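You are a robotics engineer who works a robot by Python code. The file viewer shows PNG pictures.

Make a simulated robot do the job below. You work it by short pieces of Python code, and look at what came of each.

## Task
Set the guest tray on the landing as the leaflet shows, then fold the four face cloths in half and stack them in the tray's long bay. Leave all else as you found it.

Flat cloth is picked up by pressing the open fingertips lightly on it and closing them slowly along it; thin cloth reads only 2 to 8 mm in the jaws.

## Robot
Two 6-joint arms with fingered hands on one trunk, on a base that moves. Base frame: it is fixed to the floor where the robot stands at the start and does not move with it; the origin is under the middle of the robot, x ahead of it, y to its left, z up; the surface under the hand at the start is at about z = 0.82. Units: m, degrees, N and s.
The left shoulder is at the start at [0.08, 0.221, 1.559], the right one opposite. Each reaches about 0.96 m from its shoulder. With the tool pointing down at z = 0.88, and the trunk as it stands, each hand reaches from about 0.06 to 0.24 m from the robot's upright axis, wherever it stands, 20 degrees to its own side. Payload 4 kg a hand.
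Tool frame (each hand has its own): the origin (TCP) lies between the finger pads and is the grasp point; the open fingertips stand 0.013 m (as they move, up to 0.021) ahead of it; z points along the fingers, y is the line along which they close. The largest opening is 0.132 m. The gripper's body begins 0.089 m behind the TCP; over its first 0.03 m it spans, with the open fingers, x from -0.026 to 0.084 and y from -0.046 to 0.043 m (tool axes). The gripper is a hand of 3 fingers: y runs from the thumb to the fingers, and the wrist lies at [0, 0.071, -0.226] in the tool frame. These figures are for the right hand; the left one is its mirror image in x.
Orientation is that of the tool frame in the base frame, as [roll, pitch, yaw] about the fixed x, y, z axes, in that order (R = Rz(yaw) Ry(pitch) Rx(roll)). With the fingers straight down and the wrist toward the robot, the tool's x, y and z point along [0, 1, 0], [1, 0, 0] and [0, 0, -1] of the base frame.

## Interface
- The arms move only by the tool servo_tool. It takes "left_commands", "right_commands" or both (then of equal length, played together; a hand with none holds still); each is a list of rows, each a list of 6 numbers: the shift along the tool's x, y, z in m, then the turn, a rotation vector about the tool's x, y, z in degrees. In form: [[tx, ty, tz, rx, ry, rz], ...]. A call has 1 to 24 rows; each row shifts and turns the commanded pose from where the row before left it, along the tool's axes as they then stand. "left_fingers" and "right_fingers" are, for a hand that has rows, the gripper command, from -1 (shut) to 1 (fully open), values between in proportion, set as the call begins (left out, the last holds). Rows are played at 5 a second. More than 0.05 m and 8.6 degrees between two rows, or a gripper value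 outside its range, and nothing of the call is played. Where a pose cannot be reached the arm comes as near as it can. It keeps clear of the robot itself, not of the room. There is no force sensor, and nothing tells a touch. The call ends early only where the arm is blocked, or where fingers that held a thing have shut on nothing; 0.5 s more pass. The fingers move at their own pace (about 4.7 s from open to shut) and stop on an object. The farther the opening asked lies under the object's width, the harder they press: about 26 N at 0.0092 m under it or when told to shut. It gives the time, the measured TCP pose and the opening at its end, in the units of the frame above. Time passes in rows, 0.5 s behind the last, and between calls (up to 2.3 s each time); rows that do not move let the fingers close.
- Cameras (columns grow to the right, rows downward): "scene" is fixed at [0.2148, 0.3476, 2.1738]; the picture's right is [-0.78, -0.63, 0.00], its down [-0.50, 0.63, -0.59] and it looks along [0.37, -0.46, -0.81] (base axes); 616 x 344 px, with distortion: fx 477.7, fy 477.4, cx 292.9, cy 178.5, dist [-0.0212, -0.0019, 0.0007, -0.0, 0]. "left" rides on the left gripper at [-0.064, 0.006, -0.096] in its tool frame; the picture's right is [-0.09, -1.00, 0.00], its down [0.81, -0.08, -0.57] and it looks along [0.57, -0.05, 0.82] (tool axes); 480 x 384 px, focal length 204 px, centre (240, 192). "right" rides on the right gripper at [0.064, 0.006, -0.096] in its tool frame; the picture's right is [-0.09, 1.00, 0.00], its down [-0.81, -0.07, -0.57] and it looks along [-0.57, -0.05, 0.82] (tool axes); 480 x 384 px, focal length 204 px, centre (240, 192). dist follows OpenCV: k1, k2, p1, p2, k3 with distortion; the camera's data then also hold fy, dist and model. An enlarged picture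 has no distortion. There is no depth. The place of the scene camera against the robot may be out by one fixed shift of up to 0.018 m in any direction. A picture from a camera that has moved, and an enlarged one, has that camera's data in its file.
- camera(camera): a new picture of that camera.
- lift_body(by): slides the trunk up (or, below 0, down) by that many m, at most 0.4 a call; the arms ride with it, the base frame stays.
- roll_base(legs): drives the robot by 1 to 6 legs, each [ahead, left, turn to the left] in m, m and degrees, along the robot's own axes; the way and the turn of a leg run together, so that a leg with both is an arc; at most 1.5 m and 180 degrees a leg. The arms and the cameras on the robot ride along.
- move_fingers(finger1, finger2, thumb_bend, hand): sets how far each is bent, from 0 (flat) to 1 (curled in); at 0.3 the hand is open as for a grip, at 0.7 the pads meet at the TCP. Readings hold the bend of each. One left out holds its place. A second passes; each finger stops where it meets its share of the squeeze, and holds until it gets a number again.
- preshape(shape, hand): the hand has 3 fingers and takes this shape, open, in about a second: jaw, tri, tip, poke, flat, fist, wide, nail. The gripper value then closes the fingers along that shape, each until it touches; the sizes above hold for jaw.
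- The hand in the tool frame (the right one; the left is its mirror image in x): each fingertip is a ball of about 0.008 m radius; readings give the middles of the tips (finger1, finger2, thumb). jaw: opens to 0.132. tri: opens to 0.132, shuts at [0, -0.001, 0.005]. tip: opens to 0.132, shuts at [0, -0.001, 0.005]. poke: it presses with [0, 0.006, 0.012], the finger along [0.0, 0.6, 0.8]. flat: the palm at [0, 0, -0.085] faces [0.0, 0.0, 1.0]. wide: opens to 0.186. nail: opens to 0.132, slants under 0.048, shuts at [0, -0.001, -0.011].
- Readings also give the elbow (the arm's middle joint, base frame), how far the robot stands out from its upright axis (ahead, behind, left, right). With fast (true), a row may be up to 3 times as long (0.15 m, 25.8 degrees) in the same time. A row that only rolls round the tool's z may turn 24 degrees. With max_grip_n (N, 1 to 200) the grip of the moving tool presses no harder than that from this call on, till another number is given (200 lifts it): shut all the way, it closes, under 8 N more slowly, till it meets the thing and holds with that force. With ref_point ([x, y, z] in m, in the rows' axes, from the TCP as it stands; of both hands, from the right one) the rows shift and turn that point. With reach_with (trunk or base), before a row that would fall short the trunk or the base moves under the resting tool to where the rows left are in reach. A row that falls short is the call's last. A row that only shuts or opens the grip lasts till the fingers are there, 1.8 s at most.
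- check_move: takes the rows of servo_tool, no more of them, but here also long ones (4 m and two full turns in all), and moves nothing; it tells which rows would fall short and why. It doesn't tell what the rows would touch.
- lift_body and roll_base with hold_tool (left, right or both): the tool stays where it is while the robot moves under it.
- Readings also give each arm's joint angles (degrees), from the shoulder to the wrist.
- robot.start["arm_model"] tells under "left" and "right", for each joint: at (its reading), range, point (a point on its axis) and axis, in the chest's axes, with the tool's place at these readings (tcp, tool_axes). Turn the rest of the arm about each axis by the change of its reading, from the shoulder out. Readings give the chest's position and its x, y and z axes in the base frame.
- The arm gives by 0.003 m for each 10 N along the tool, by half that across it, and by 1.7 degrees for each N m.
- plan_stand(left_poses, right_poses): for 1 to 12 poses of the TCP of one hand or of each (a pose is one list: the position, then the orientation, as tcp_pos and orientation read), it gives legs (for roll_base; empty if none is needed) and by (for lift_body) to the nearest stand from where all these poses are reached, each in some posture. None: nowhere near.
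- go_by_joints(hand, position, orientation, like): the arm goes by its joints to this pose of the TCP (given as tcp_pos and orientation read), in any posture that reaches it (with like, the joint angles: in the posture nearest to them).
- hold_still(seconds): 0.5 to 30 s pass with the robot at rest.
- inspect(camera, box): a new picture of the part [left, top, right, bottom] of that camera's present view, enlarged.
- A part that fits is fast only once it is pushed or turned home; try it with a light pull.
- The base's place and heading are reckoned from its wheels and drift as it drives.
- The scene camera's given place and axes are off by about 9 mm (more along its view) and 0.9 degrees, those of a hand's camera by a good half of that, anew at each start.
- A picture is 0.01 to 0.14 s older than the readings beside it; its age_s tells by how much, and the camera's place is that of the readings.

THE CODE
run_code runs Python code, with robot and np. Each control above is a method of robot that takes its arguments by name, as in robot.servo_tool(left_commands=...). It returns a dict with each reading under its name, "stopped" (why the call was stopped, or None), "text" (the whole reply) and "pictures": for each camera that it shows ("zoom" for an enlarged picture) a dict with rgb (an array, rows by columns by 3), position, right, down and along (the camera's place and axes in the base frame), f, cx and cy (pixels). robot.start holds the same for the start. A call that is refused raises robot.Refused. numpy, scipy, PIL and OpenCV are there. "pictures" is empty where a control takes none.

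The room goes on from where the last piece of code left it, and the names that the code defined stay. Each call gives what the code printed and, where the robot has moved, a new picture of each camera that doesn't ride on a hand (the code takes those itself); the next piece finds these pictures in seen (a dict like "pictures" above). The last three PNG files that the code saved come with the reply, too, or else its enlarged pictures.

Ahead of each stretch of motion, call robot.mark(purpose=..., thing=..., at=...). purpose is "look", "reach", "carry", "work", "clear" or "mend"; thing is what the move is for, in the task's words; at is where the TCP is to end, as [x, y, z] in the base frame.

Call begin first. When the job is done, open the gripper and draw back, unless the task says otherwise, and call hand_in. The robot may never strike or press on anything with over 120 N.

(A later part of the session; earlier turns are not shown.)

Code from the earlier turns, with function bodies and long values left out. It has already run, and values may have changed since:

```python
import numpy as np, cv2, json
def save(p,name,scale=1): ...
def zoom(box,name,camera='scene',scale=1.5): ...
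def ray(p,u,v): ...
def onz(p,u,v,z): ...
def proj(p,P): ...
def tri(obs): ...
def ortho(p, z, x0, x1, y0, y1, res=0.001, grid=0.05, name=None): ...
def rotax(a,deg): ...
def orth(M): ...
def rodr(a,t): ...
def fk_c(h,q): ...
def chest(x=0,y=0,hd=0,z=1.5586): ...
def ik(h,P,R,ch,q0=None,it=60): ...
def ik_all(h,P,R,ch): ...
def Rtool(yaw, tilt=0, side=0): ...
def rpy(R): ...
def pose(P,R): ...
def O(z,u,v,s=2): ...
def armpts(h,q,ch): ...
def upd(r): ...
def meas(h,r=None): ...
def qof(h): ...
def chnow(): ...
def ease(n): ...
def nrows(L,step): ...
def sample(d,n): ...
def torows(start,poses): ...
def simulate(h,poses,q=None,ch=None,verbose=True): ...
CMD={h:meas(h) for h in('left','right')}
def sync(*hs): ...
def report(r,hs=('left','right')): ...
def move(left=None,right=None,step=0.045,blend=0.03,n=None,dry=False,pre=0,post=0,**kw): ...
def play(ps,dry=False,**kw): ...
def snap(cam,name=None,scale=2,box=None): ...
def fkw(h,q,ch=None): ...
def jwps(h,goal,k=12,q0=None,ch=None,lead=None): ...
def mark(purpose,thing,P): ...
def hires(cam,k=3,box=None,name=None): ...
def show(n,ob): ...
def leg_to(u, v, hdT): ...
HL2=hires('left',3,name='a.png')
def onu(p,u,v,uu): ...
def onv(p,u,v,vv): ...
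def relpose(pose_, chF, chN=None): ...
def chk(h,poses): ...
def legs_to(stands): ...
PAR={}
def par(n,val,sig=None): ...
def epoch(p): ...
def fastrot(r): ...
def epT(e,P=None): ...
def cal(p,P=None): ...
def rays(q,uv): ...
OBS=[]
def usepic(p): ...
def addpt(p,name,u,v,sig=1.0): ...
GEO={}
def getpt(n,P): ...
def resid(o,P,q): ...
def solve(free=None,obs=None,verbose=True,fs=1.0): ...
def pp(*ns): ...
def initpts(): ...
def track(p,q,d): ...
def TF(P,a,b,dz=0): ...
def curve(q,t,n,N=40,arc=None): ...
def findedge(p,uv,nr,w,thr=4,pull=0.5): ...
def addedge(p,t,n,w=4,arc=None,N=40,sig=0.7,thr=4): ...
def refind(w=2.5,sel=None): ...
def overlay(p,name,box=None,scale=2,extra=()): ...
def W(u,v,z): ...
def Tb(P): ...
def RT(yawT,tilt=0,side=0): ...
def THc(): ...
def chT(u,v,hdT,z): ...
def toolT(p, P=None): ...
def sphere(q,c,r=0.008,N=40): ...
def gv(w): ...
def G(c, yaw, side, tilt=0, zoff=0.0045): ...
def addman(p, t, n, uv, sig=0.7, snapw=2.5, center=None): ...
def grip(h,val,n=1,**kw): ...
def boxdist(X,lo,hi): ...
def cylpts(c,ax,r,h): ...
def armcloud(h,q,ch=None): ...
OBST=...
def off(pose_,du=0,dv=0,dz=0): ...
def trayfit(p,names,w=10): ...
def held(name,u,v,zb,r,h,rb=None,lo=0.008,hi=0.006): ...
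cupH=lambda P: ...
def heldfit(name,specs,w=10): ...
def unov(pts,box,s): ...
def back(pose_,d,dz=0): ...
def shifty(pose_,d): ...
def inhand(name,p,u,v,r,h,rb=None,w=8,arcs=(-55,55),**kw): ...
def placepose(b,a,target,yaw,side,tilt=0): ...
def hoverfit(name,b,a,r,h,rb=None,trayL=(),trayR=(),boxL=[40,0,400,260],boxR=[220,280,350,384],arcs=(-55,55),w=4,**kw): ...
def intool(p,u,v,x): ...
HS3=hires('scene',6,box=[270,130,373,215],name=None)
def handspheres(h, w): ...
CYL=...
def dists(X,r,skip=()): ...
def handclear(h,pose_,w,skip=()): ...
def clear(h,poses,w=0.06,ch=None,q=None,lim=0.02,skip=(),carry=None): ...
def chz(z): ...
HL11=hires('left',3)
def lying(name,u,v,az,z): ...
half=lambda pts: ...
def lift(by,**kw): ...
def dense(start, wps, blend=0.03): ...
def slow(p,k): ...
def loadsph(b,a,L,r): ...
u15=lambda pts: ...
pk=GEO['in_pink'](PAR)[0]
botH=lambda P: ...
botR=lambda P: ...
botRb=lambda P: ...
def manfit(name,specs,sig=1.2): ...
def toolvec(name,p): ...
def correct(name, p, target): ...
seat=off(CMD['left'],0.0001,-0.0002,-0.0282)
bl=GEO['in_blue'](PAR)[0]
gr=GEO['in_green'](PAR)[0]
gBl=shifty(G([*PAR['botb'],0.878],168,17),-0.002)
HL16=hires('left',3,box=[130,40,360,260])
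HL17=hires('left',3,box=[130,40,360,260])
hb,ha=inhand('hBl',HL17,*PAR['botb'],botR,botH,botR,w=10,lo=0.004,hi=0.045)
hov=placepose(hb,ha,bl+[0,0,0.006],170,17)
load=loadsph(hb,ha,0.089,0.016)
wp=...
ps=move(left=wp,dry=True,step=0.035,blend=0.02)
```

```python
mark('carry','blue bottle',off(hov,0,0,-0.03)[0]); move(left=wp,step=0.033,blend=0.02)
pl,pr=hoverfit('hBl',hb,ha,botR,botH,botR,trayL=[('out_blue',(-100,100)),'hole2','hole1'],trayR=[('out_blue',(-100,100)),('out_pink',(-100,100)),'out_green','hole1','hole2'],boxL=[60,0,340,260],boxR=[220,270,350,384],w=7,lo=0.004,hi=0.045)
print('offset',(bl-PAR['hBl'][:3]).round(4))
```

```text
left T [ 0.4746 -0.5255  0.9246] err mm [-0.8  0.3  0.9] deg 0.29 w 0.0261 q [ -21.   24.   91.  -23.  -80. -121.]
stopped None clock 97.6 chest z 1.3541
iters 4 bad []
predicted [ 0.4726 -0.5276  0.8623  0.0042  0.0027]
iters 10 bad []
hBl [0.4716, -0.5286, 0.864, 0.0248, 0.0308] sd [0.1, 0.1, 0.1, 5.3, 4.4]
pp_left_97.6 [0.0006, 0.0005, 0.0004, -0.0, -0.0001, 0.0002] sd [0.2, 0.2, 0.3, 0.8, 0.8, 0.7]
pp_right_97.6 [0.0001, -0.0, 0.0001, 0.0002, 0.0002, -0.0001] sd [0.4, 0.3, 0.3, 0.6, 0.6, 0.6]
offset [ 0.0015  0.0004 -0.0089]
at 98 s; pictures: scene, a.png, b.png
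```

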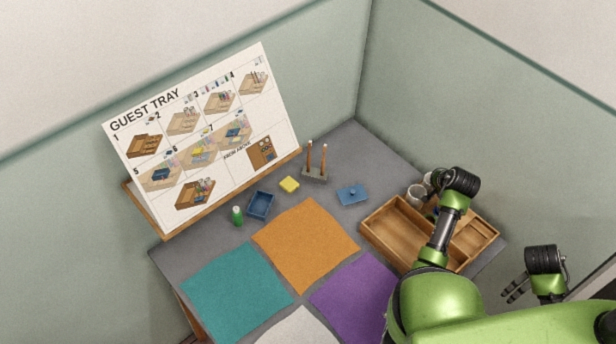

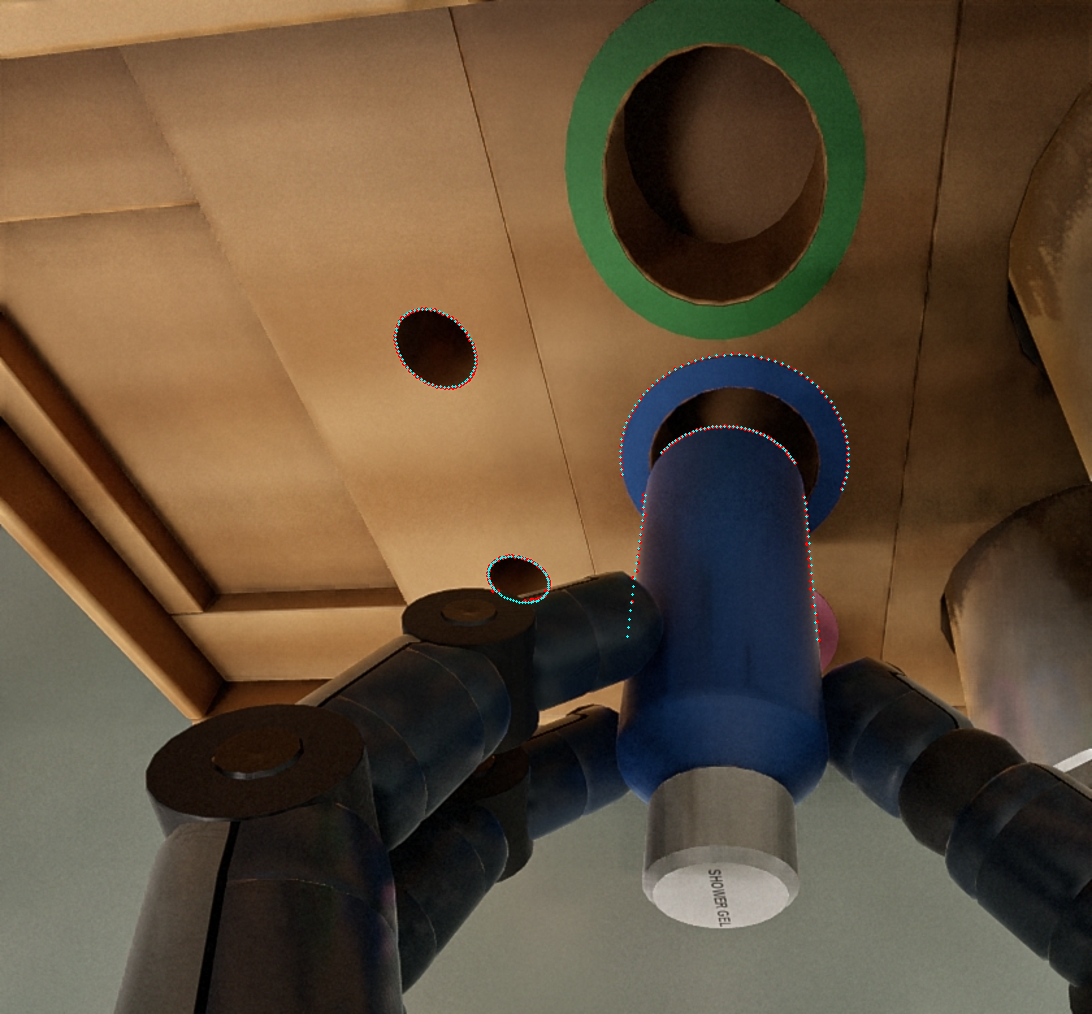

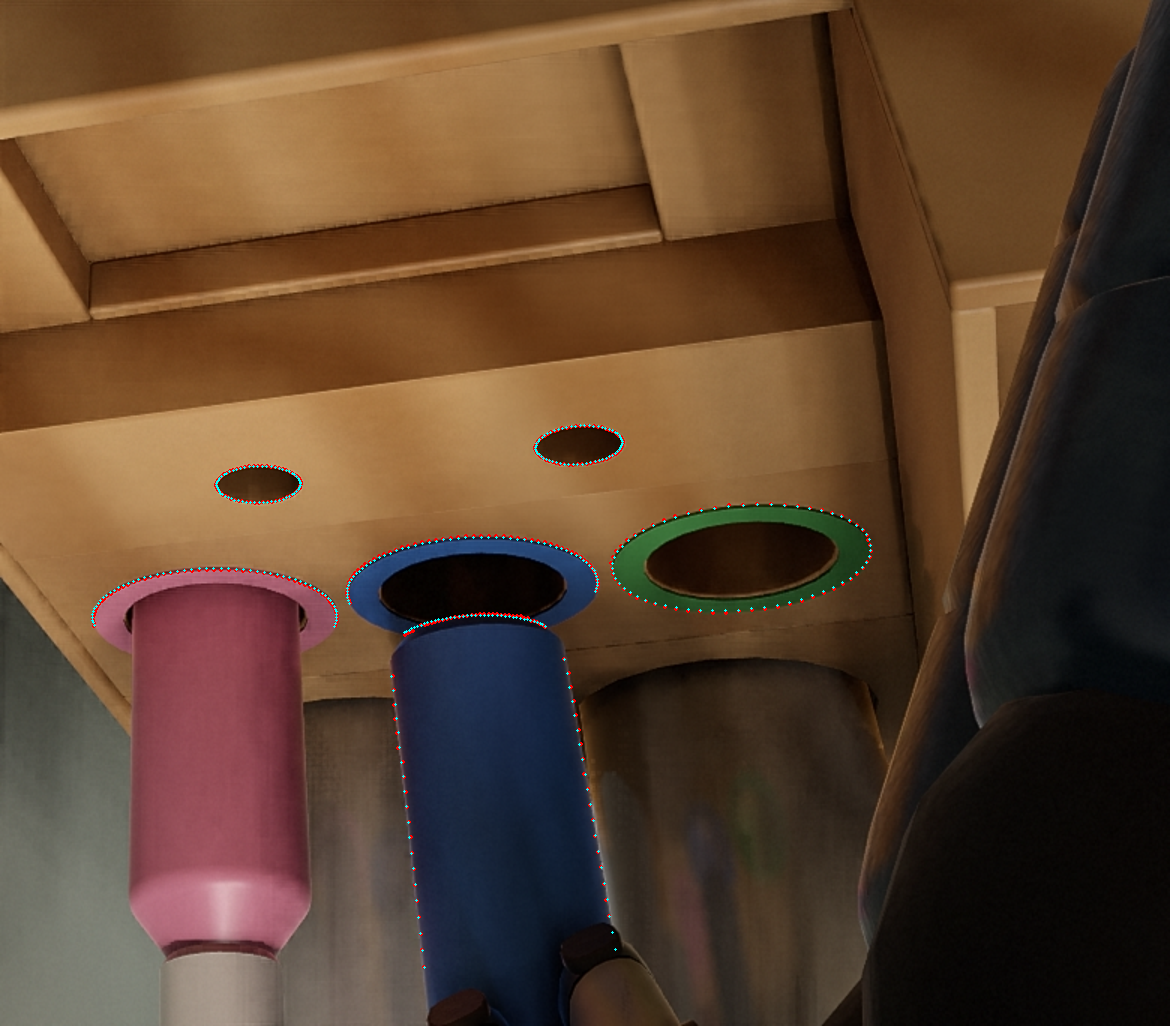

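```python
c1=correct('hBl',pl,bl+[0,0,0.005]); seat=off(c1,0,0,-0.005-0.024+0.001); OBS[:]=[o for o in OBS if not o['n'].startswith('hBl')]
move(left=[slow(c1,1.2),seat],step=0.008,blend=0.002)
b=snap('right','a.png',2,[220,290,340,384])
CYL['botb']=(bl[0],bl[1],0.016,0.921)
for side in(20,24):
  for yaw in(-120,-135,-150):
    g=shifty(G([*PAR['botg'],0.878],yaw,side),-0.002); q,e=ik('left',*g,chnow(),[40,30,70,-20,-55,-110])
    print('pick',side,yaw,q.round(0),round(e,4),end=' '); clear('left',[g],w=0.05,q=q,skip=('botg',),lim=0.03)
  for yaw in(175,185,195,205):
    g=shifty(G([gr[0],gr[1],0.889],yaw,side),-0.002); print('place',side,yaw,{k:round(v,3) for k,v in handclear('left',g,0.042).items() if v<0.02})
```

```text
left T [ 0.4747 -0.5266  0.8934] err mm [-0.7  0.6  1.5] deg 0.40 w 0.0261 q [ -22.   24.   87.  -25.  -77. -119.]
stopped None clock 99.6 chest z 1.3541
pick 20 -120 [  39.   30.   73.  -30.  -72. -105.] 0.0 clear left {('drum', 'shelf'): (-0.002, 0), ('fore', 'shelf'): (0.021, 0)}
pick 20 -135 [  42.   30.   75.  -20.  -65. -122.] 0.0 clear left {('drum', 'shelf'): (0.002, 0), ('fore', 'shelf'): (0.023, 0)}
pick 20 -150 [  44.   30.   73.   -7.  -60. -141.] 0.0 clear left {('drum', 'shelf'): (0.009, 0), ('fore', 'shelf'): (0.019, 0)}
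place 20 175 {'divider': 0.002, 'cup1': -0.003}
place 20 185 {'divider': 0.008, 'cup1': 0.002}
place 20 195 {'divider': 0.006, 'cup1': 0.008, 'botb': 0.016}
place 20 205 {'divider': 0.001, 'cup1': 0.014, 'botb': 0.011}
pick 24 -120 [  40.   28.   76.  -29.  -69. -104.] 0.0 clear left {('drum', 'shelf'): (0.004, 0)}
pick 24 -135 [  43.   28.   77.  -17.  -62. -122.] 0.0001 clear left {('drum', 'shelf'): (0.009, 0)}
pick 24 -150 [  46.   29.   75.   -3.  -58. -142.] 0.0 clear left {('drum', 'shelf'): (0.019, 0), ('fore', 'shelf'): (0.028, 0)}
place 24 175 {'divider': 0.001, 'cup1': -0.003}
place 24 185 {'divider': 0.007, 'cup1': 0.003}
place 24 195 {'divider': 0.005, 'cup1': 0.009, 'botb': 0.016}
place 24 205 {'divider': 0.0, 'cup1': 0.015, 'botb': 0.011}
at 100 s; pictures: scene, a.png
```

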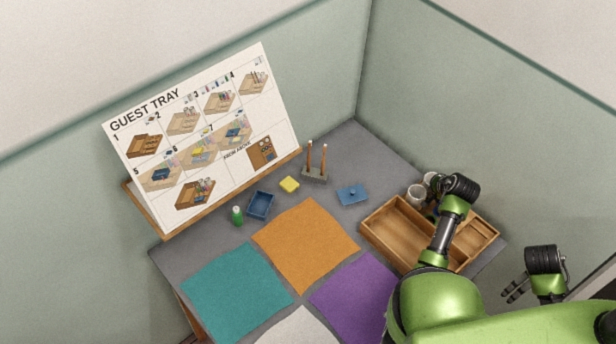

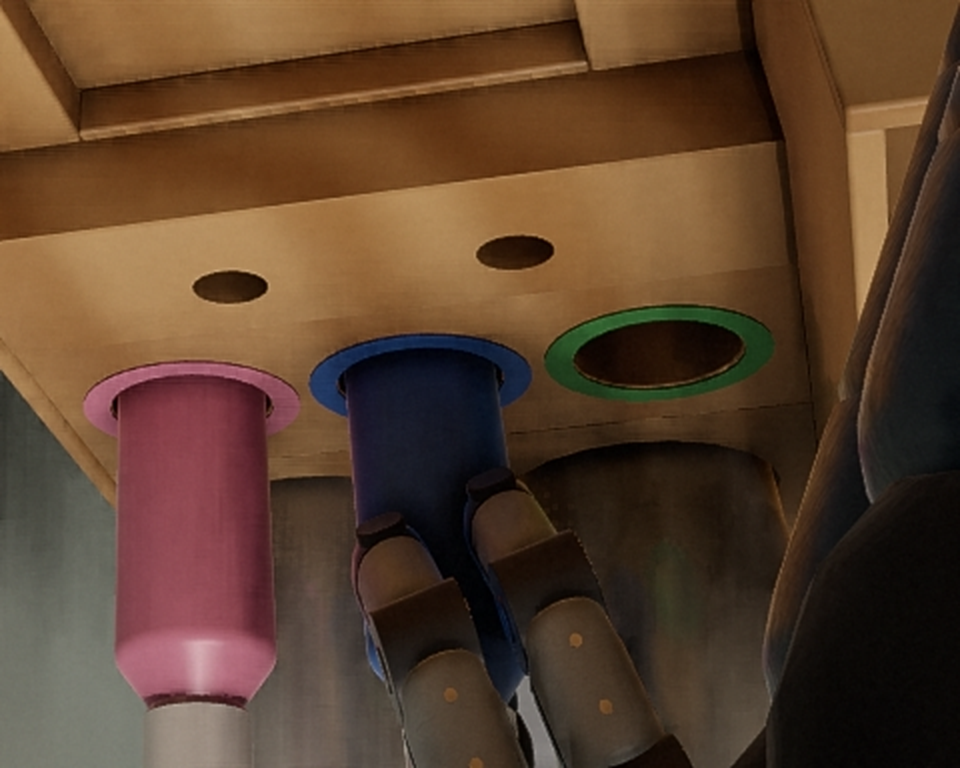

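```python
gG=shifty(G([*PAR['botg'],0.878],-150,26),-0.002)
up=slow(off(CMD['left'],-0.002,0.006,0.065),1.3)
wp=[(W(0.54,-0.36,0.975),RT(185,0,22)),(W(0.68,-0.06,0.93),RT(203,0,26)),(W(0.775,0.06,0.895),RT(210,0,26)),slow(back(gG,0.075,0.002),1.3),slow(gG,2.2)]
ps=move(left=[up]+wp,dry=True,step=0.043); clear('left',ps['left'],w=0.062,lim=0.025); print([Tb(p[0]).round(3).tolist() for p in ps['left'][-9:]])
```

```text
rows 25
left ik err 0.0000 max dq 7 qend [  46.   28.   75.   -1.  -57. -142.] qmin [ -22.    1.   75.  -25.  -89. -150.] qmax [  55.   28.  125.    6.  -57. -120.] elbow zmin 0.98 vmin -0.15 wrist vmin -0.453
clear left {('hand', 'cup2'): (0.007, 0), ('hand', 'cup1'): (0.009, 0), ('hand', 'botb'): (0.015, 0), ('drum', 'shelf'): (0.024, 24), ('hand', 'botg'): (0.013, 23)}
[[0.738, 0.014, 0.909], [0.764, 0.045, 0.899], [0.793, 0.059, 0.892], [0.825, 0.058, 0.886], [0.844, 0.048, 0.884], [0.854, 0.031, 0.883], [0.863, 0.015, 0.883], [0.871, 0.0, 0.882], [0.876, -0.007, 0.882]]
at 100 s; pictures: none, as the robot has not moved
```

```python
mark('clear','blue bottle',up[0]); move(left=[up],step=0.035,pre=3,left_fingers=gv(0.042))
mark('reach','green bottle',gG[0]); move(left=wp,step=0.043,left_fingers=gv(0.06))
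HL18=hires('left',3,box=[130,40,360,260]); overlay(HL18,'a.png',scale=1.3,extra=[('cyl','botg_cyl')])
```

```text
left T [ 0.4728 -0.5209  0.9576] err mm [-0.6  0.4  0.7] deg 0.40 w 0.0417 q [ -22.   26.   94.  -24.  -86. -123.]
stopped None clock 102.6 chest z 1.3541
left T [ 0.8747 -0.0068  0.881 ] err mm [-1.1  0.4 -1. ] deg 0.29 w 0.0594 q [  47.   28.   76.   -0.  -58. -142.]
stopped None clock 108.4 chest z 1.3541
at 108 s; pictures: scene, a.png
```

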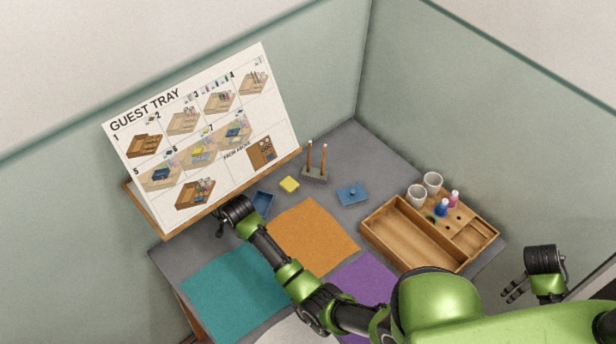

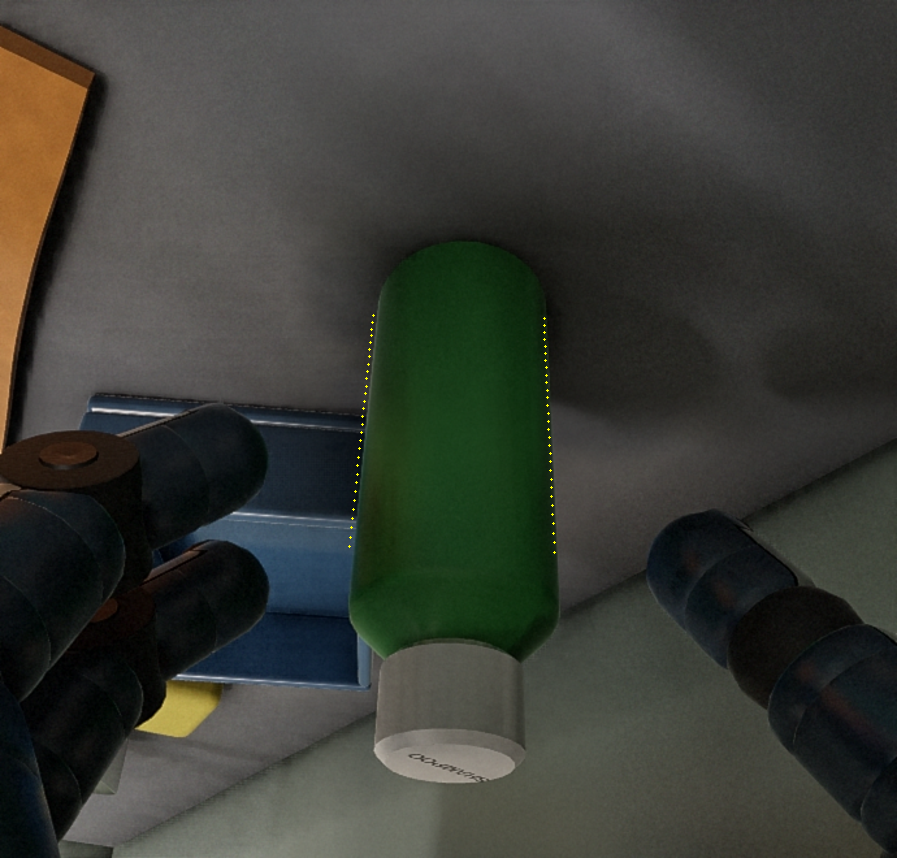

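```python
grip('left',-1,max_grip_n=9)
HL19=hires('left',3)
hb,ha=inhand('hG',HL19,*PAR['botg'],botR,botH,botR,w=10,lo=0.004,hi=0.045)
overlay(HL19,'a.png',scale=1); OBS[:]=[o for o in OBS if not o['n'].startswith('hG')]
CYL.pop('botg',None); OBST['dish']=([0.825,-0.165,0.8],[0.935,-0.05,0.85])
hov=placepose(hb,ha,gr+[0,0,0.006],193,26); load=loadsph(hb,ha,0.089,0.016)
wp=[slow(off(CMD['left'],-0.008,0.002,0.009),1.6),slow(off(CMD['left'],-0.065,0.012,0.016),1.3),(W(0.72,-0.02,0.935),RT(206,0,26)),(W(0.56,-0.23,0.985),RT(198,0,26)),off(hov,0.004,0.09,0.065),off(hov,0,0,0.062),slow(hov,1.8)]
ps=move(left=wp,dry=True,step=0.042,blend=0.02); clear('left',ps['left'],w=0.03,lim=0.025,carry=load)
```

```text
left T [ 0.8746 -0.0068  0.8812] err mm [-1.2  0.3 -0.8] deg 0.21 w 0.0246 q [  47.   28.   76.   -0.  -58. -142.]
stopped None clock 110.5 chest z 1.3541
[[-0.0124, 0.019, 0.0046], [0.0129, 0.0222, 0.0052], [0.0, -0.0203, 0.0028]] [0.63, 0.62, 0.62]
iters 9 bad []
hG [ 0.8769 -0.0107  0.8203 -0.0211 -0.0216] in tool [-0.0226 -0.0003  0.0568]
rows 22
left ik err 0.0000 max dq 9 qend [-22.  15. 102. -34. -86. -97.] qmin [ -22.   -0.   79.  -34.  -96. -145.] qmax [ 48.  27. 133.   2. -59. -97.] elbow zmin 0.98 vmin -0.11 wrist vmin -0.390
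every row is in reach
left fingertips at the last pose, as now bent (base frame): [[0.344, -0.556, 0.914], [0.341, -0.578, 0.924], [0.383, -0.566, 0.919]]
clear left {('drum', 'shelf'): (0.017, 0), ('load', 'dish'): (0.024, 0), ('load', 'divider'): (0.014, 21), ('load', 'botb'): (0.018, 18), ('hand', 'cup1'): (0.015, 21), ('hand', 'botb'): (0.018, 21), ('load', 'deck'): (-0.0, 21), ('hand', 'divider'): (0.021, 21)}
at 111 s; pictures: scene, a.png
```

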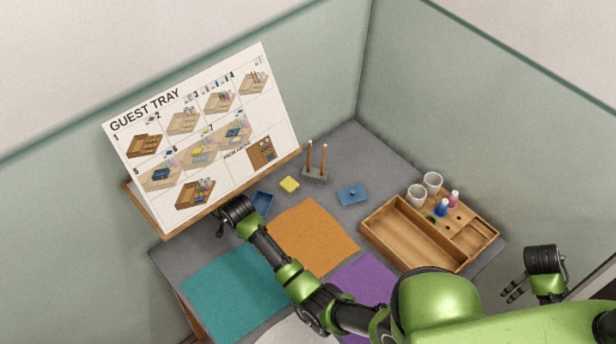

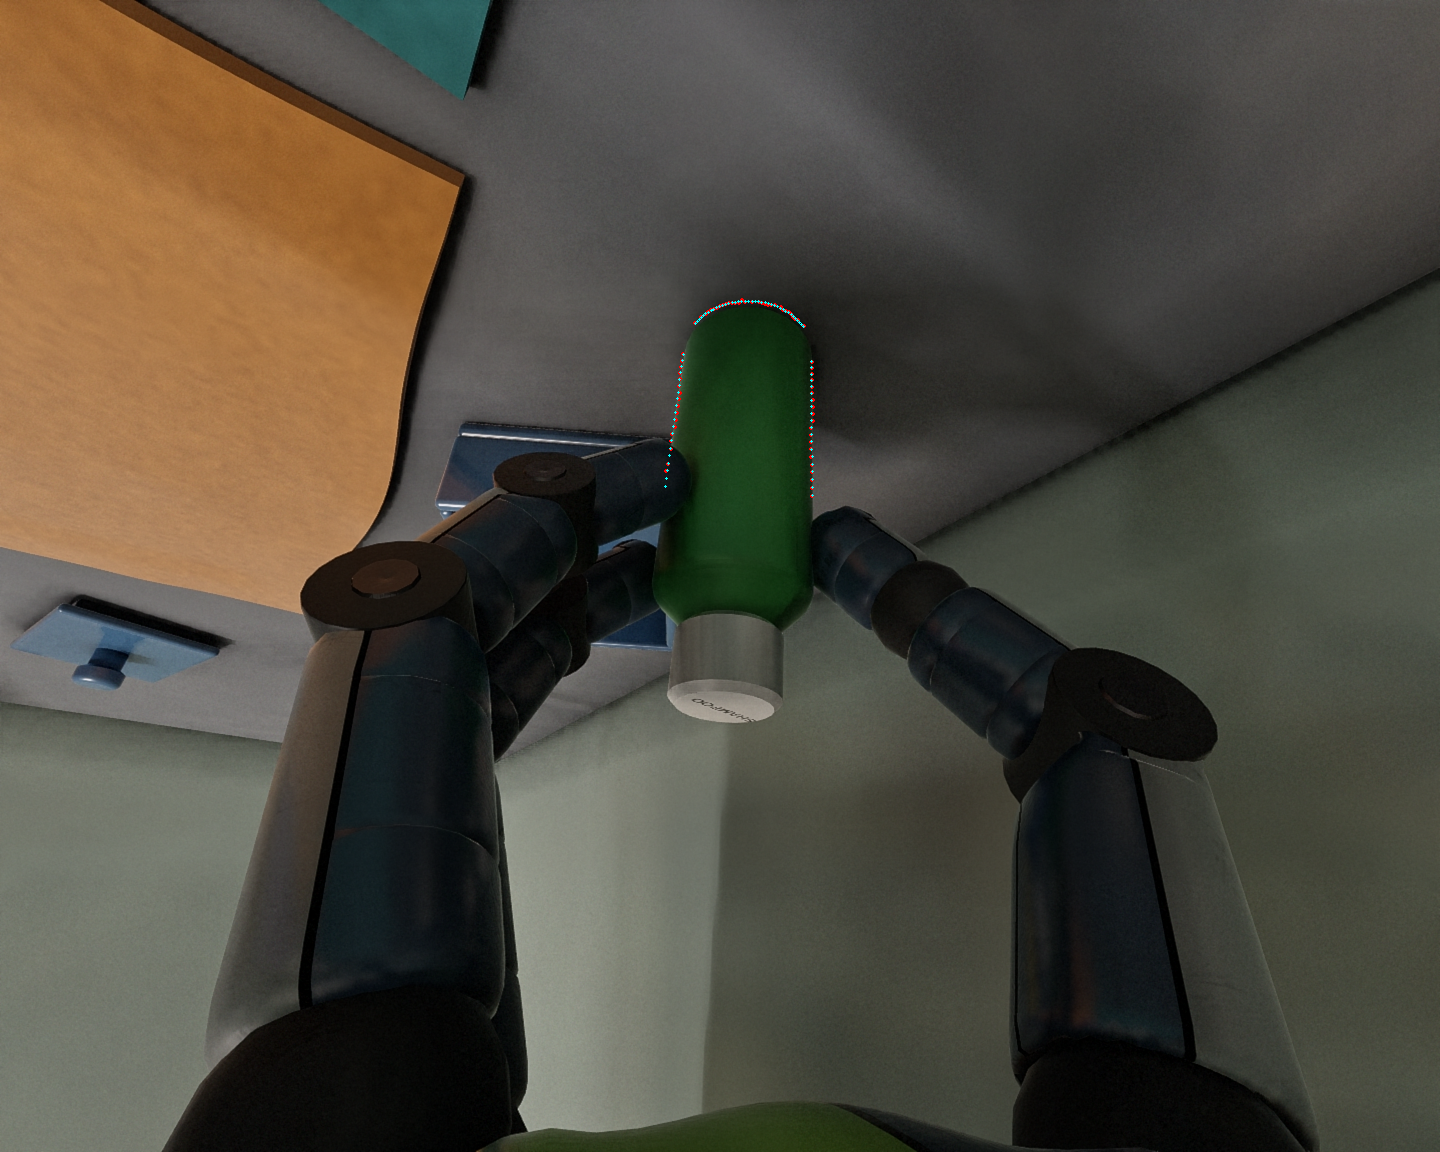

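```python
mark('carry','green bottle',off(hov,0,0,-0.03)[0]); move(left=wp,step=0.04,blend=0.02)
pl,pr=hoverfit('hG',hb,ha,botR,botH,botR,trayL=['hole2','hole1'],trayR=[('out_blue',(-100,100)),('out_pink',(-100,100)),('out_green',(-100,100)),'hole1','hole2'],boxL=[60,0,340,260],boxR=[220,270,350,384],w=7,lo=0.004,hi=0.045)
print('offset',(gr-PAR['hG'][:3]).round(4))
```

```text
left T [ 0.4729 -0.4734  0.9229] err mm [-0.5 -0.5  1. ] deg 0.37 w 0.024 q [-22.  15. 103. -34. -87. -97.]
stopped None clock 116.2 chest z 1.3541
iters 5 bad []
predicted [ 0.4728 -0.4782  0.8619  0.0016 -0.0042]
iters 11 bad []
hG [0.4724, -0.4786, 0.863, 0.0079, 0.0243] sd [0.1, 0.1, 0.1, 5.6, 4.8]
pp_left_116.2 [0.0005, 0.0002, -0.0001, -0.0, -0.0002, 0.0002] sd [0.2, 0.3, 0.3, 0.8, 0.8, 0.8]
pp_right_116.2 [-0.0001, -0.0, 0.0001, 0.0005, -0.0002, -0.0002] sd [0.4, 0.3, 0.3, 0.6, 0.6, 0.6]
offset [ 0.0005  0.0004 -0.008 ]
at 116 s; pictures: scene, a.png, b.png
```

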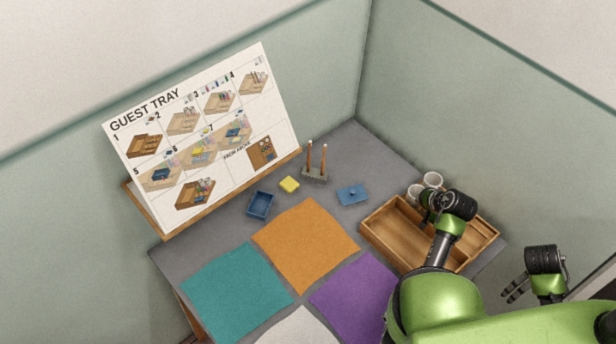

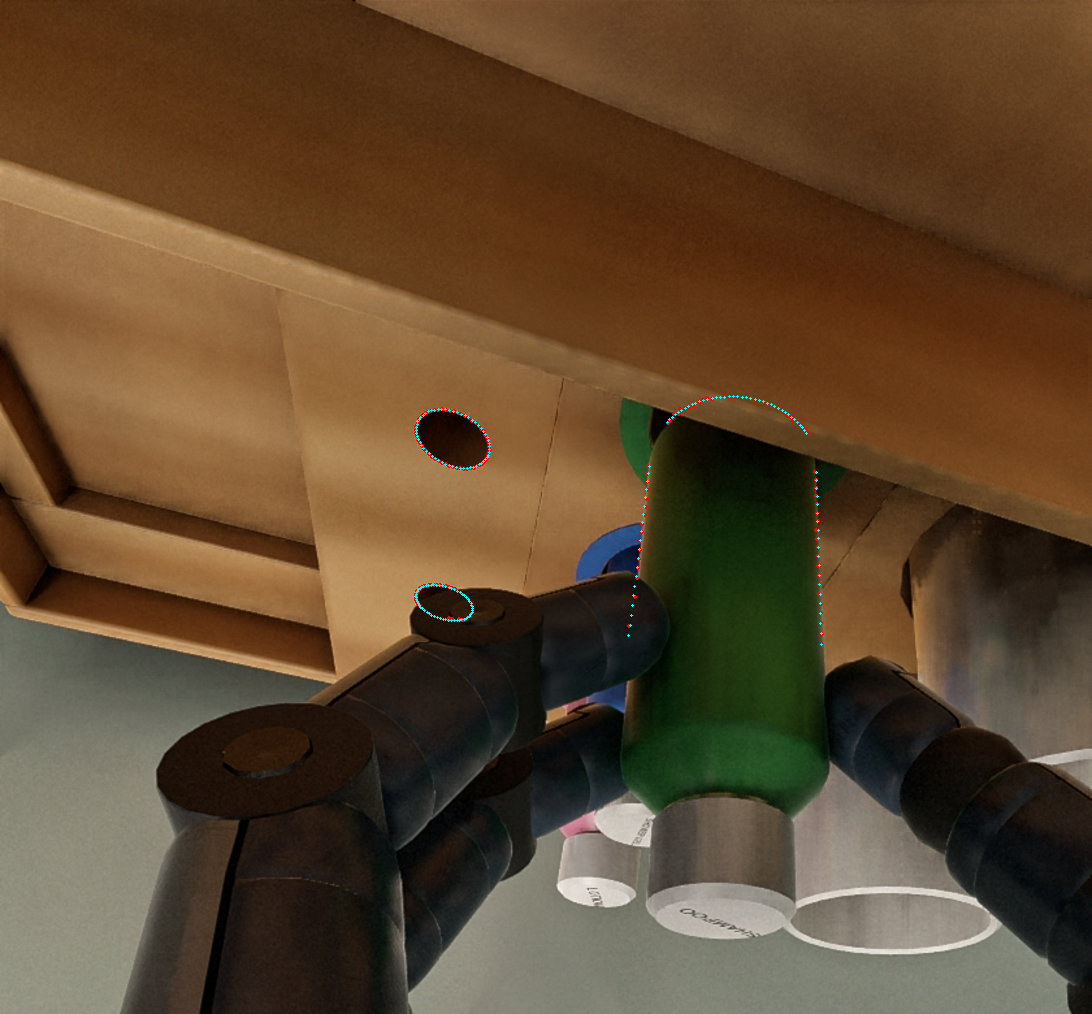

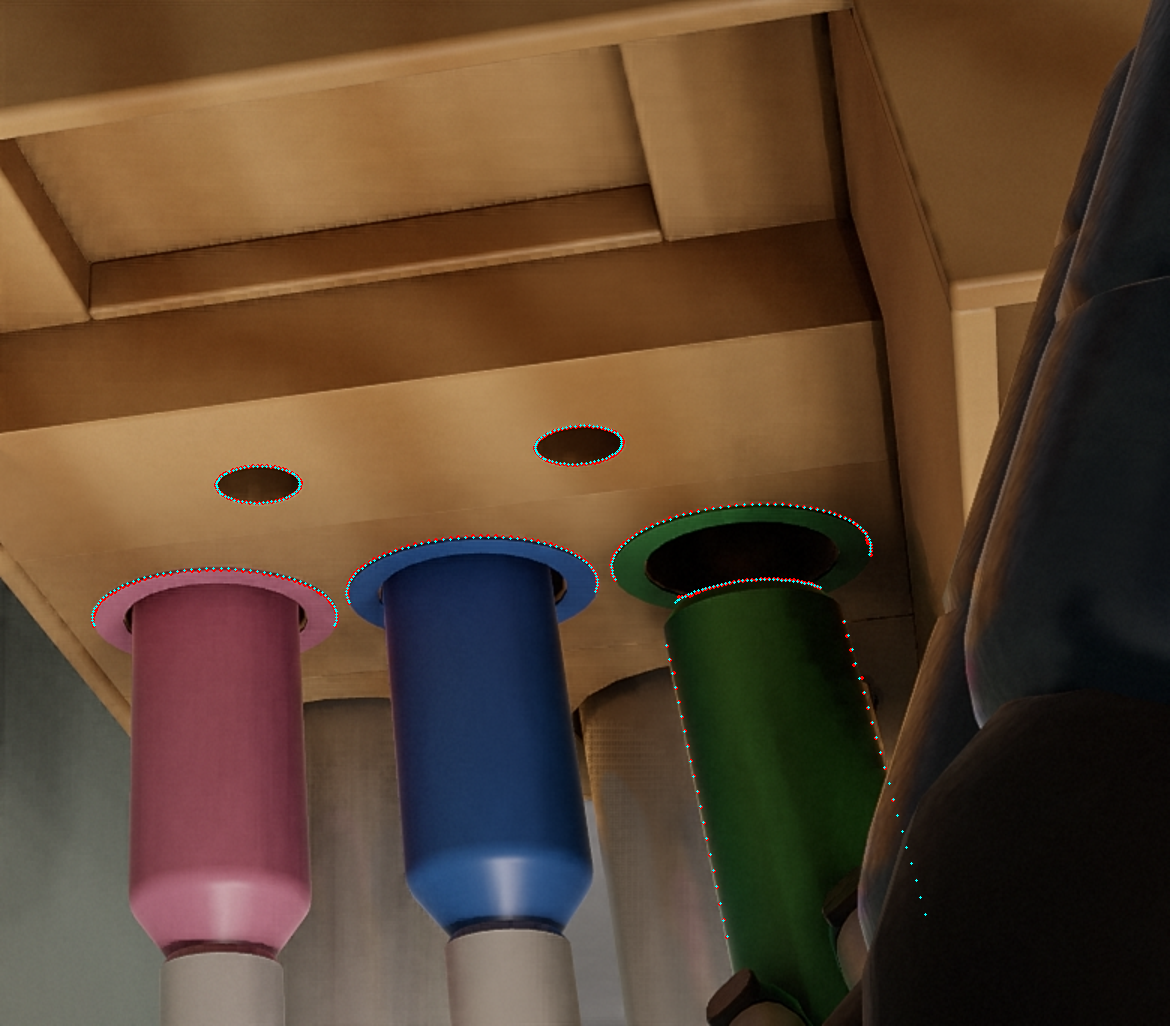

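```python
c1=correct('hG',pl,gr+[0,0,0.0045]); seat=off(c1,0,0,-0.0045-0.024+0.001); OBS[:]=[o for o in OBS if not o['n'].startswith('hG')]
move(left=[slow(c1,1.2),seat],step=0.008,blend=0.002)
b=snap('right','c.png',2,[220,290,340,384])
CYL['botg']=(gr[0],gr[1],0.016,0.921)
par('brr',0.0062)
for n,(u,v) in dict(brN=(0.833,-0.338),brF=(0.8755,-0.3115)).items():
    par(n,[u,v,0,0],[0.005,0.005,0.04,0.04])
    GEO[n+'_ax']=lambda P,n=n:(lambda z:np.array([P[n][0]+P[n][2]*(z-0.85),P[n][1]+P[n][3]*(z-0.85),z]))
    GEO[n+'_cyl']=lambda P,n=n:(GEO[n+'_ax'](P)(0.856),GEO[n+'_ax'](P)(0.915),P['brr'][0])
    for p,w in((HL11,14),(HS3,5),(HL2,6)): addedge(p,'cyl',n+'_cyl',w=w)
sel=lambda o:o['n'].startswith('br')
for w in(5,3,2): solve(['brN','brF','brr'],[o for o in OBS if sel(o)],verbose=False); refind(w,sel)
solve(['brN','brF','brr'],[o for o in OBS if sel(o)]); pp('brN','brF','brr')
ex=[np.array([GEO[n+'_ax'](PAR)(z) for z in np.arange(0.85,1.011,0.01)]) for n in('brN','brF')]
overlay(HL11,'a.png',[880,50,1440,1050],1.2,extra=ex); overlay(HS3,'b.png',[150,40,420,330],4,extra=ex)
```

```text
left T [ 0.4735 -0.4738  0.8917] err mm [0.1 0.2 0.6] deg 0.46 w 0.024 q [-23.  14.  99. -35. -84. -95.]
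stopped None clock 117.9 chest z 1.3541
iters 6 bad []
brN [0.8341, -0.339, 0.0018, 0.0007] sd [0.4, 0.1, 8.7, 3.2]
brF [0.8762, -0.3122, 0.0064, 0.0024] sd [0.4, 0.2, 8.7, 3.8]
brr [0.0064] sd [0.0]
at 118 s; pictures: scene, c.png, a.png, b.png
```

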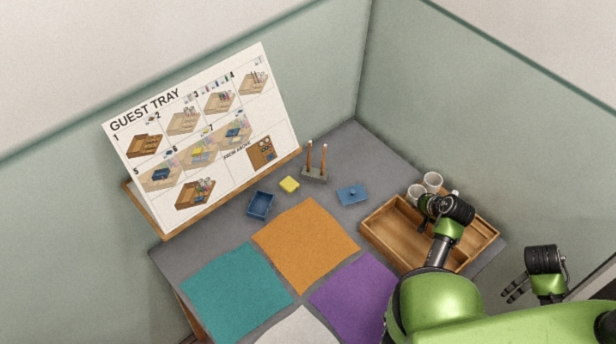

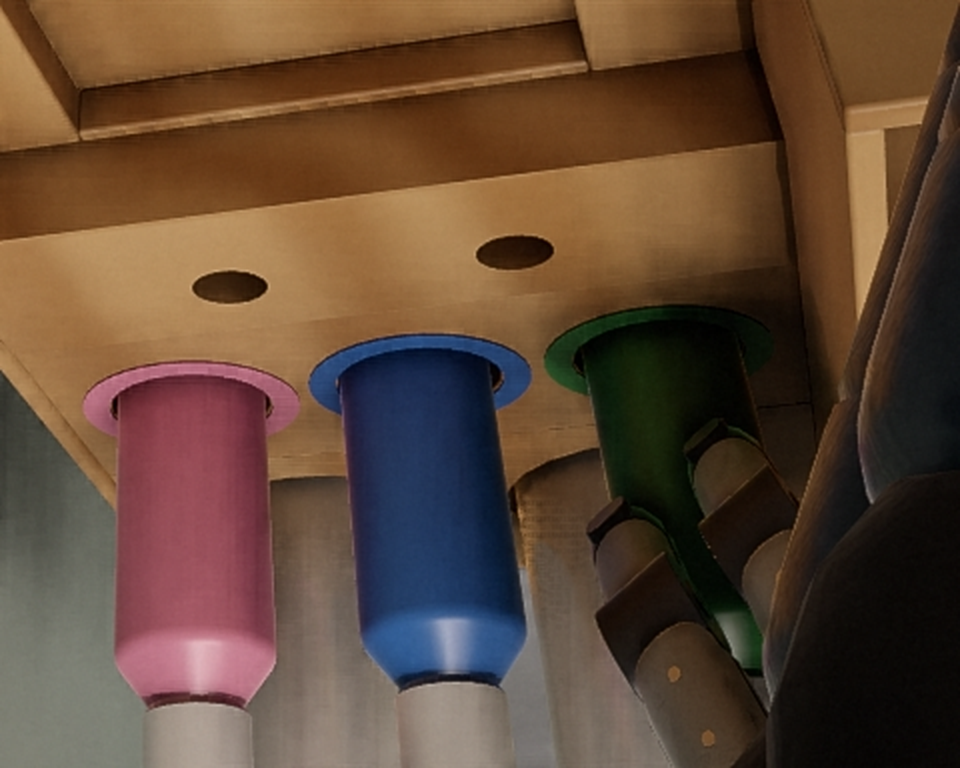

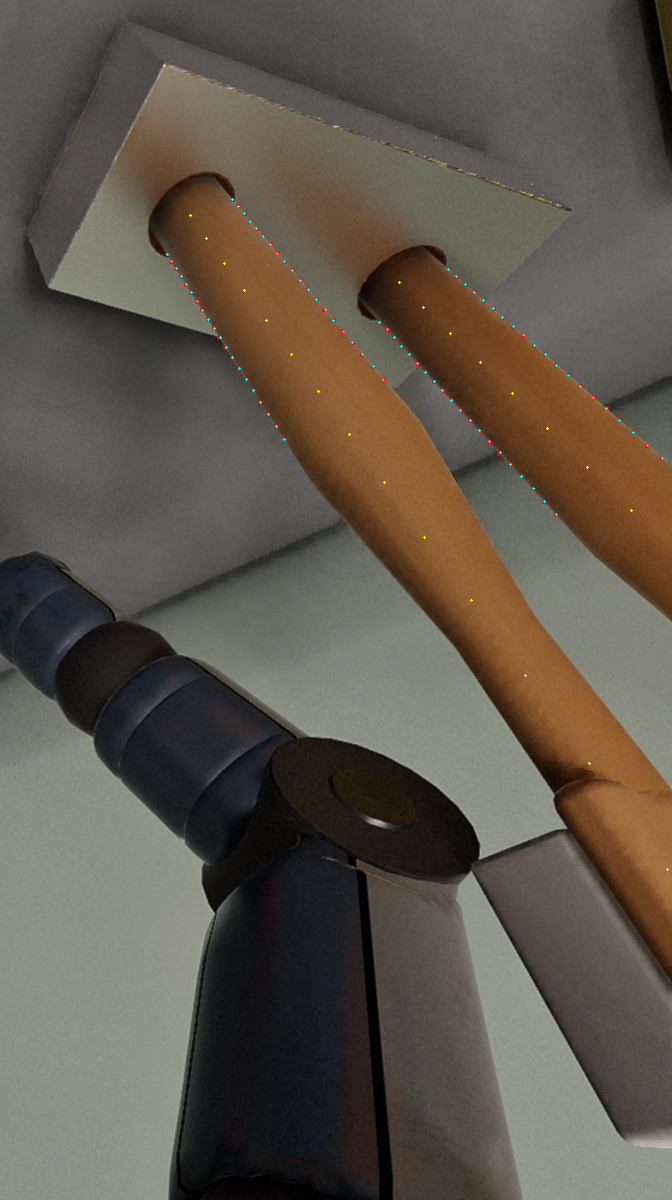

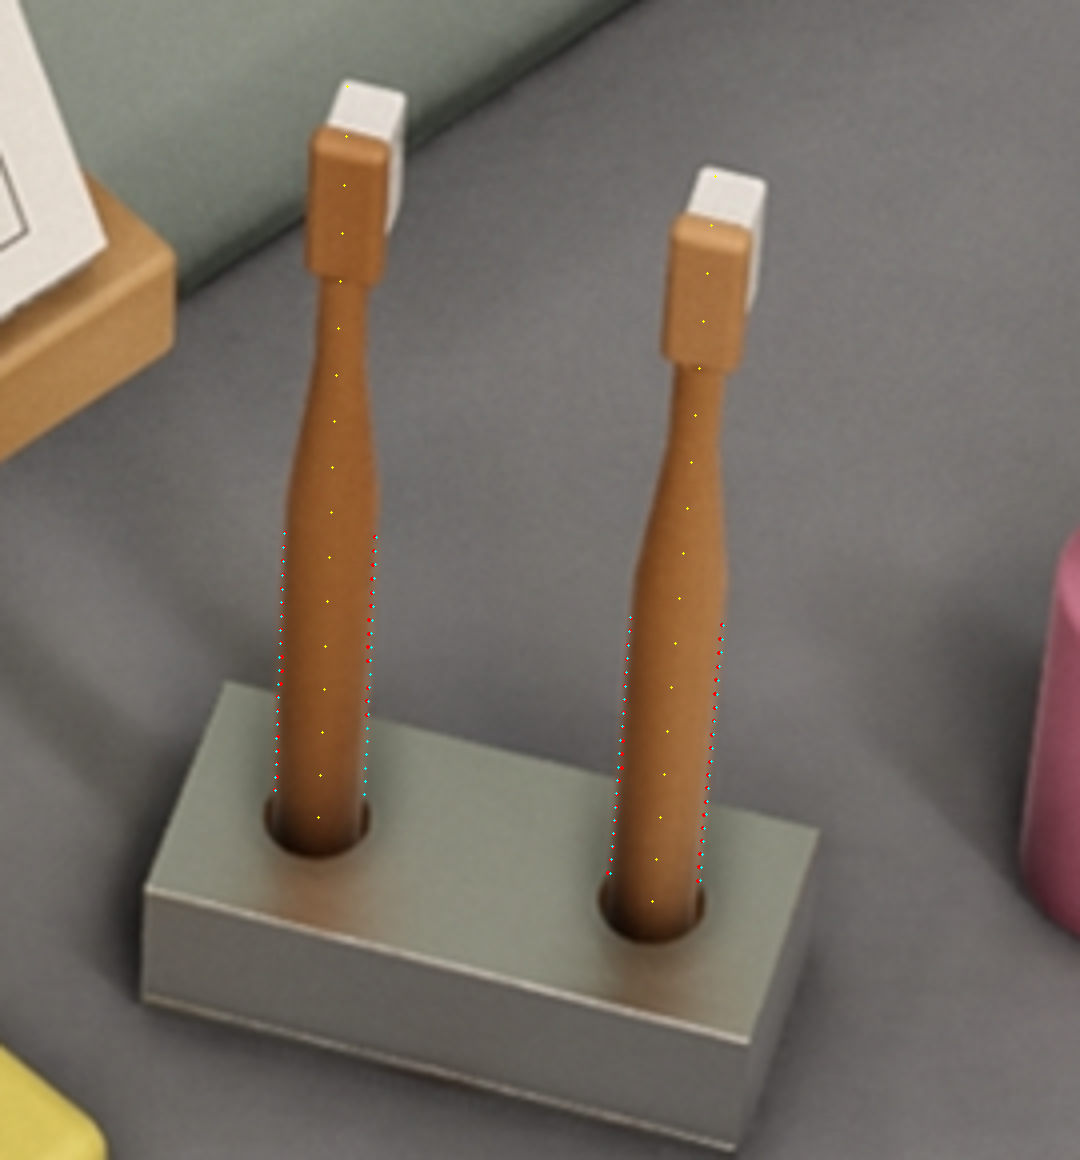

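```python
OBS[:]=[o for o in OBS if not o['n'].startswith('br')]
def setbrush(n,u,v,azb,top):
    CYL[n]=(u,v,0.007,top); CYL[n+'b']=(u+0.009*np.cos(np.radians(azb)),v+0.009*np.sin(np.radians(azb)),0.0065,top)
setbrush('brushN',0.8343,-0.339,-58,1.001); setbrush('brushF',0.877,-0.312,-58,1.001)
h1=GEO['hole1'](PAR)[0];h2=GEO['hole2'](PAR)[0]
for n,k in(('brN','brushN'),('brF','brushF')):
  for yaw in(160,165,170,180):
    g=G([*PAR[n][:2],0.919],yaw,0); out=[]
    for dz in(0,0.11):
        q,e=ik('left',*off(g,0,0,dz),chnow(),[15,55,35,-10,-50,-160]); out.append((q.round(0).tolist(),round(e,4)))
    print(n,yaw,out,{a:round(b,3) for a,b in handclear('left',g,0.04,(k,k+'b')).items() if b<0.025})
for zc in(1.354,1.44):
  for yaw in(185,195,205):
    out=[]
    for z in(0.925,1.02):
        g=G([h2[0],h2[1],z],yaw,0); q,e=ik('left',*g,chz(zc),[-32,37,70,-38,-92,-114]); out.append((q.round(0).tolist(),round(e,4),round(min(dists(X,0)['wallR'] for X in armcloud('left',q,chz(zc)).values()),3)))
    print(zc,yaw,out)
```

```text
brN 160 [([13.0, 49.0, 49.0, -9.0, -59.0, -166.0], np.float64(0.0)), ([13.0, 53.0, 60.0, -8.0, -74.0, -169.0], np.float64(0.0))] {'brushF': 0.012, 'brushFb': 0.009}
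brN 165 [([13.0, 50.0, 48.0, -13.0, -60.0, -160.0], np.float64(0.0)), ([13.0, 54.0, 59.0, -12.0, -74.0, -163.0], np.float64(0.0))] {'brushF': 0.01, 'brushFb': 0.008}
brN 170 [([12.0, 50.0, 47.0, -17.0, -60.0, -154.0], np.float64(0.0)), ([12.0, 54.0, 58.0, -15.0, -75.0, -158.0], np.float64(0.0))] {'brushF': 0.009, 'brushFb': 0.007}
brN 180 [([11.0, 52.0, 44.0, -24.0, -63.0, -142.0], np.float64(0.0)), ([11.0, 55.0, 56.0, -22.0, -77.0, -148.0], np.float64(0.0001))] {'brushF': 0.007, 'brushFb': 0.002}
brF 160 [([17.0, 57.0, 35.0, -7.0, -52.0, -170.0], np.float64(0.0)), ([17.0, 58.0, 49.0, -6.0, -68.0, -172.0], np.float64(0.0001))] {'brushN': 0.011, 'brushNb': 0.018}
brF 165 [([16.0, 57.0, 34.0, -11.0, -52.0, -163.0], np.float64(0.0)), ([16.0, 59.0, 49.0, -9.0, -69.0, -166.0], np.float64(0.0001))] {'brushN': 0.008, 'brushNb': 0.016}
brF 170 [([16.0, 58.0, 32.0, -15.0, -53.0, -156.0], np.float64(0.0001)), ([16.0, 59.0, 48.0, -13.0, -69.0, -161.0], np.float64(0.0001))] {'brushN': 0.005, 'brushNb': 0.013}
brF 180 [([15.0, 60.0, 27.0, -23.0, -54.0, -142.0], np.float64(0.0001)), ([15.0, 60.0, 45.0, -20.0, -71.0, -149.0], np.float64(0.0))] {'brushN': -0.002, 'brushNb': 0.006}
1.354 185 [([-32.0, 40.0, 67.0, -40.0, -98.0, -107.0], np.float64(0.0), 0.024), ([-32.0, 45.0, 75.0, -42.0, -107.0, -115.0], np.float64(0.0), 0.02)]
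1.354 195 [([-32.0, 42.0, 63.0, -41.0, -103.0, -98.0], np.float64(0.0), 0.013), ([-32.0, 47.0, 71.0, -44.0, -112.0, -107.0], np.float64(0.0), 0.008)]
1.354 205 [([-32.0, 45.0, 59.0, -41.0, -108.0, -90.0], np.float64(0.0), 0.003), ([-32.0, 49.0, 67.0, -45.0, -115.0, -99.0], np.float64(0.0108), -0.003)]
1.44 185 [([-32.0, 39.0, 55.0, -40.0, -88.0, -99.0], np.float64(0.0), 0.03), ([-32.0, 40.0, 68.0, -40.0, -99.0, -108.0], np.float64(0.0), 0.024)]
1.44 195 [([-32.0, 41.0, 50.0, -40.0, -92.0, -89.0], np.float64(0.0), 0.019), ([-32.0, 42.0, 64.0, -41.0, -104.0, -99.0], np.float64(0.0), 0.013)]
1.44 205 [([-32.0, 45.0, 44.0, -39.0, -97.0, -80.0], np.float64(0.0001), 0.008), ([-32.0, 45.0, 60.0, -42.0, -109.0, -91.0], np.float64(0.0), 0.002)]
at 118 s; pictures: none, as the robot has not moved
```

```python
gN=shifty(G([0.8343,-0.339,0.919],165,0),-0.004); hN=off(gN,0,0,0.112)
up=slow(off(CMD['left'],-0.002,0.006,0.07),1.3)
wp=[(W(0.60,-0.43,1.015),RT(180,0,14)),(W(0.74,-0.375,1.045),RT(168,0,3)),slow(hN,1.5)]
ps=move(left=[up]+wp,dry=True,step=0.04); clear('left',ps['left'],w=0.04,lim=0.03)
mark('clear','green bottle',up[0]); move(left=[up],step=0.035,pre=3,left_fingers=gv(0.04))
mark('reach','toothbrush',gN[0]); move(left=wp,step=0.04)
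HL20=hires('left',3)
ex=[np.array([GEO[n+'_ax'](PAR)(z) for z in np.arange(0.85,1.001,0.01)]) for n in('brN','brF')]
overlay(HL20,'a.png',scale=1,extra=ex)
```

```text
rows 16
left ik err 0.0000 max dq 8 qend [  13.   55.   57.  -11.  -74. -163.] qmin [ -23.   15.   57.  -35.  -92. -163.] qmax [ 13.  55. 106. -11. -74. -96.] elbow zmin 1.00 vmin -0.15 wrist vmin -0.395
every row is in reach
left fingertips at the last pose, as now bent (base frame): [[0.736, -0.492, 1.03], [0.724, -0.513, 1.03], [0.766, -0.521, 1.031]]
clear left {('hand', 'divider'): (0.01, 0), ('hand', 'cup1'): (0.011, 0), ('hand', 'botb'): (0.02, 0), ('hand', 'botg'): (0.004, 0), ('hand', 'brushN'): (0.027, 14), ('hand', 'brushNb'): (0.024, 14)}
left T [ 0.4714 -0.4682  0.9617] err mm [-0.1 -0.2  0.6] deg 0.46 w 0.039 q [ -23.   17.  108.  -34.  -93. -102.]
stopped None clock 120.5 chest z 1.3541
left T [ 0.8383 -0.3398  1.0343] err mm [ 0.1  0.2 -1.2] deg 0.28 w 0.039 q [  13.   54.   59.  -11.  -75. -164.]
stopped None clock 124.3 chest z 1.3541
at 124 s; pictures: scene, a.png
```

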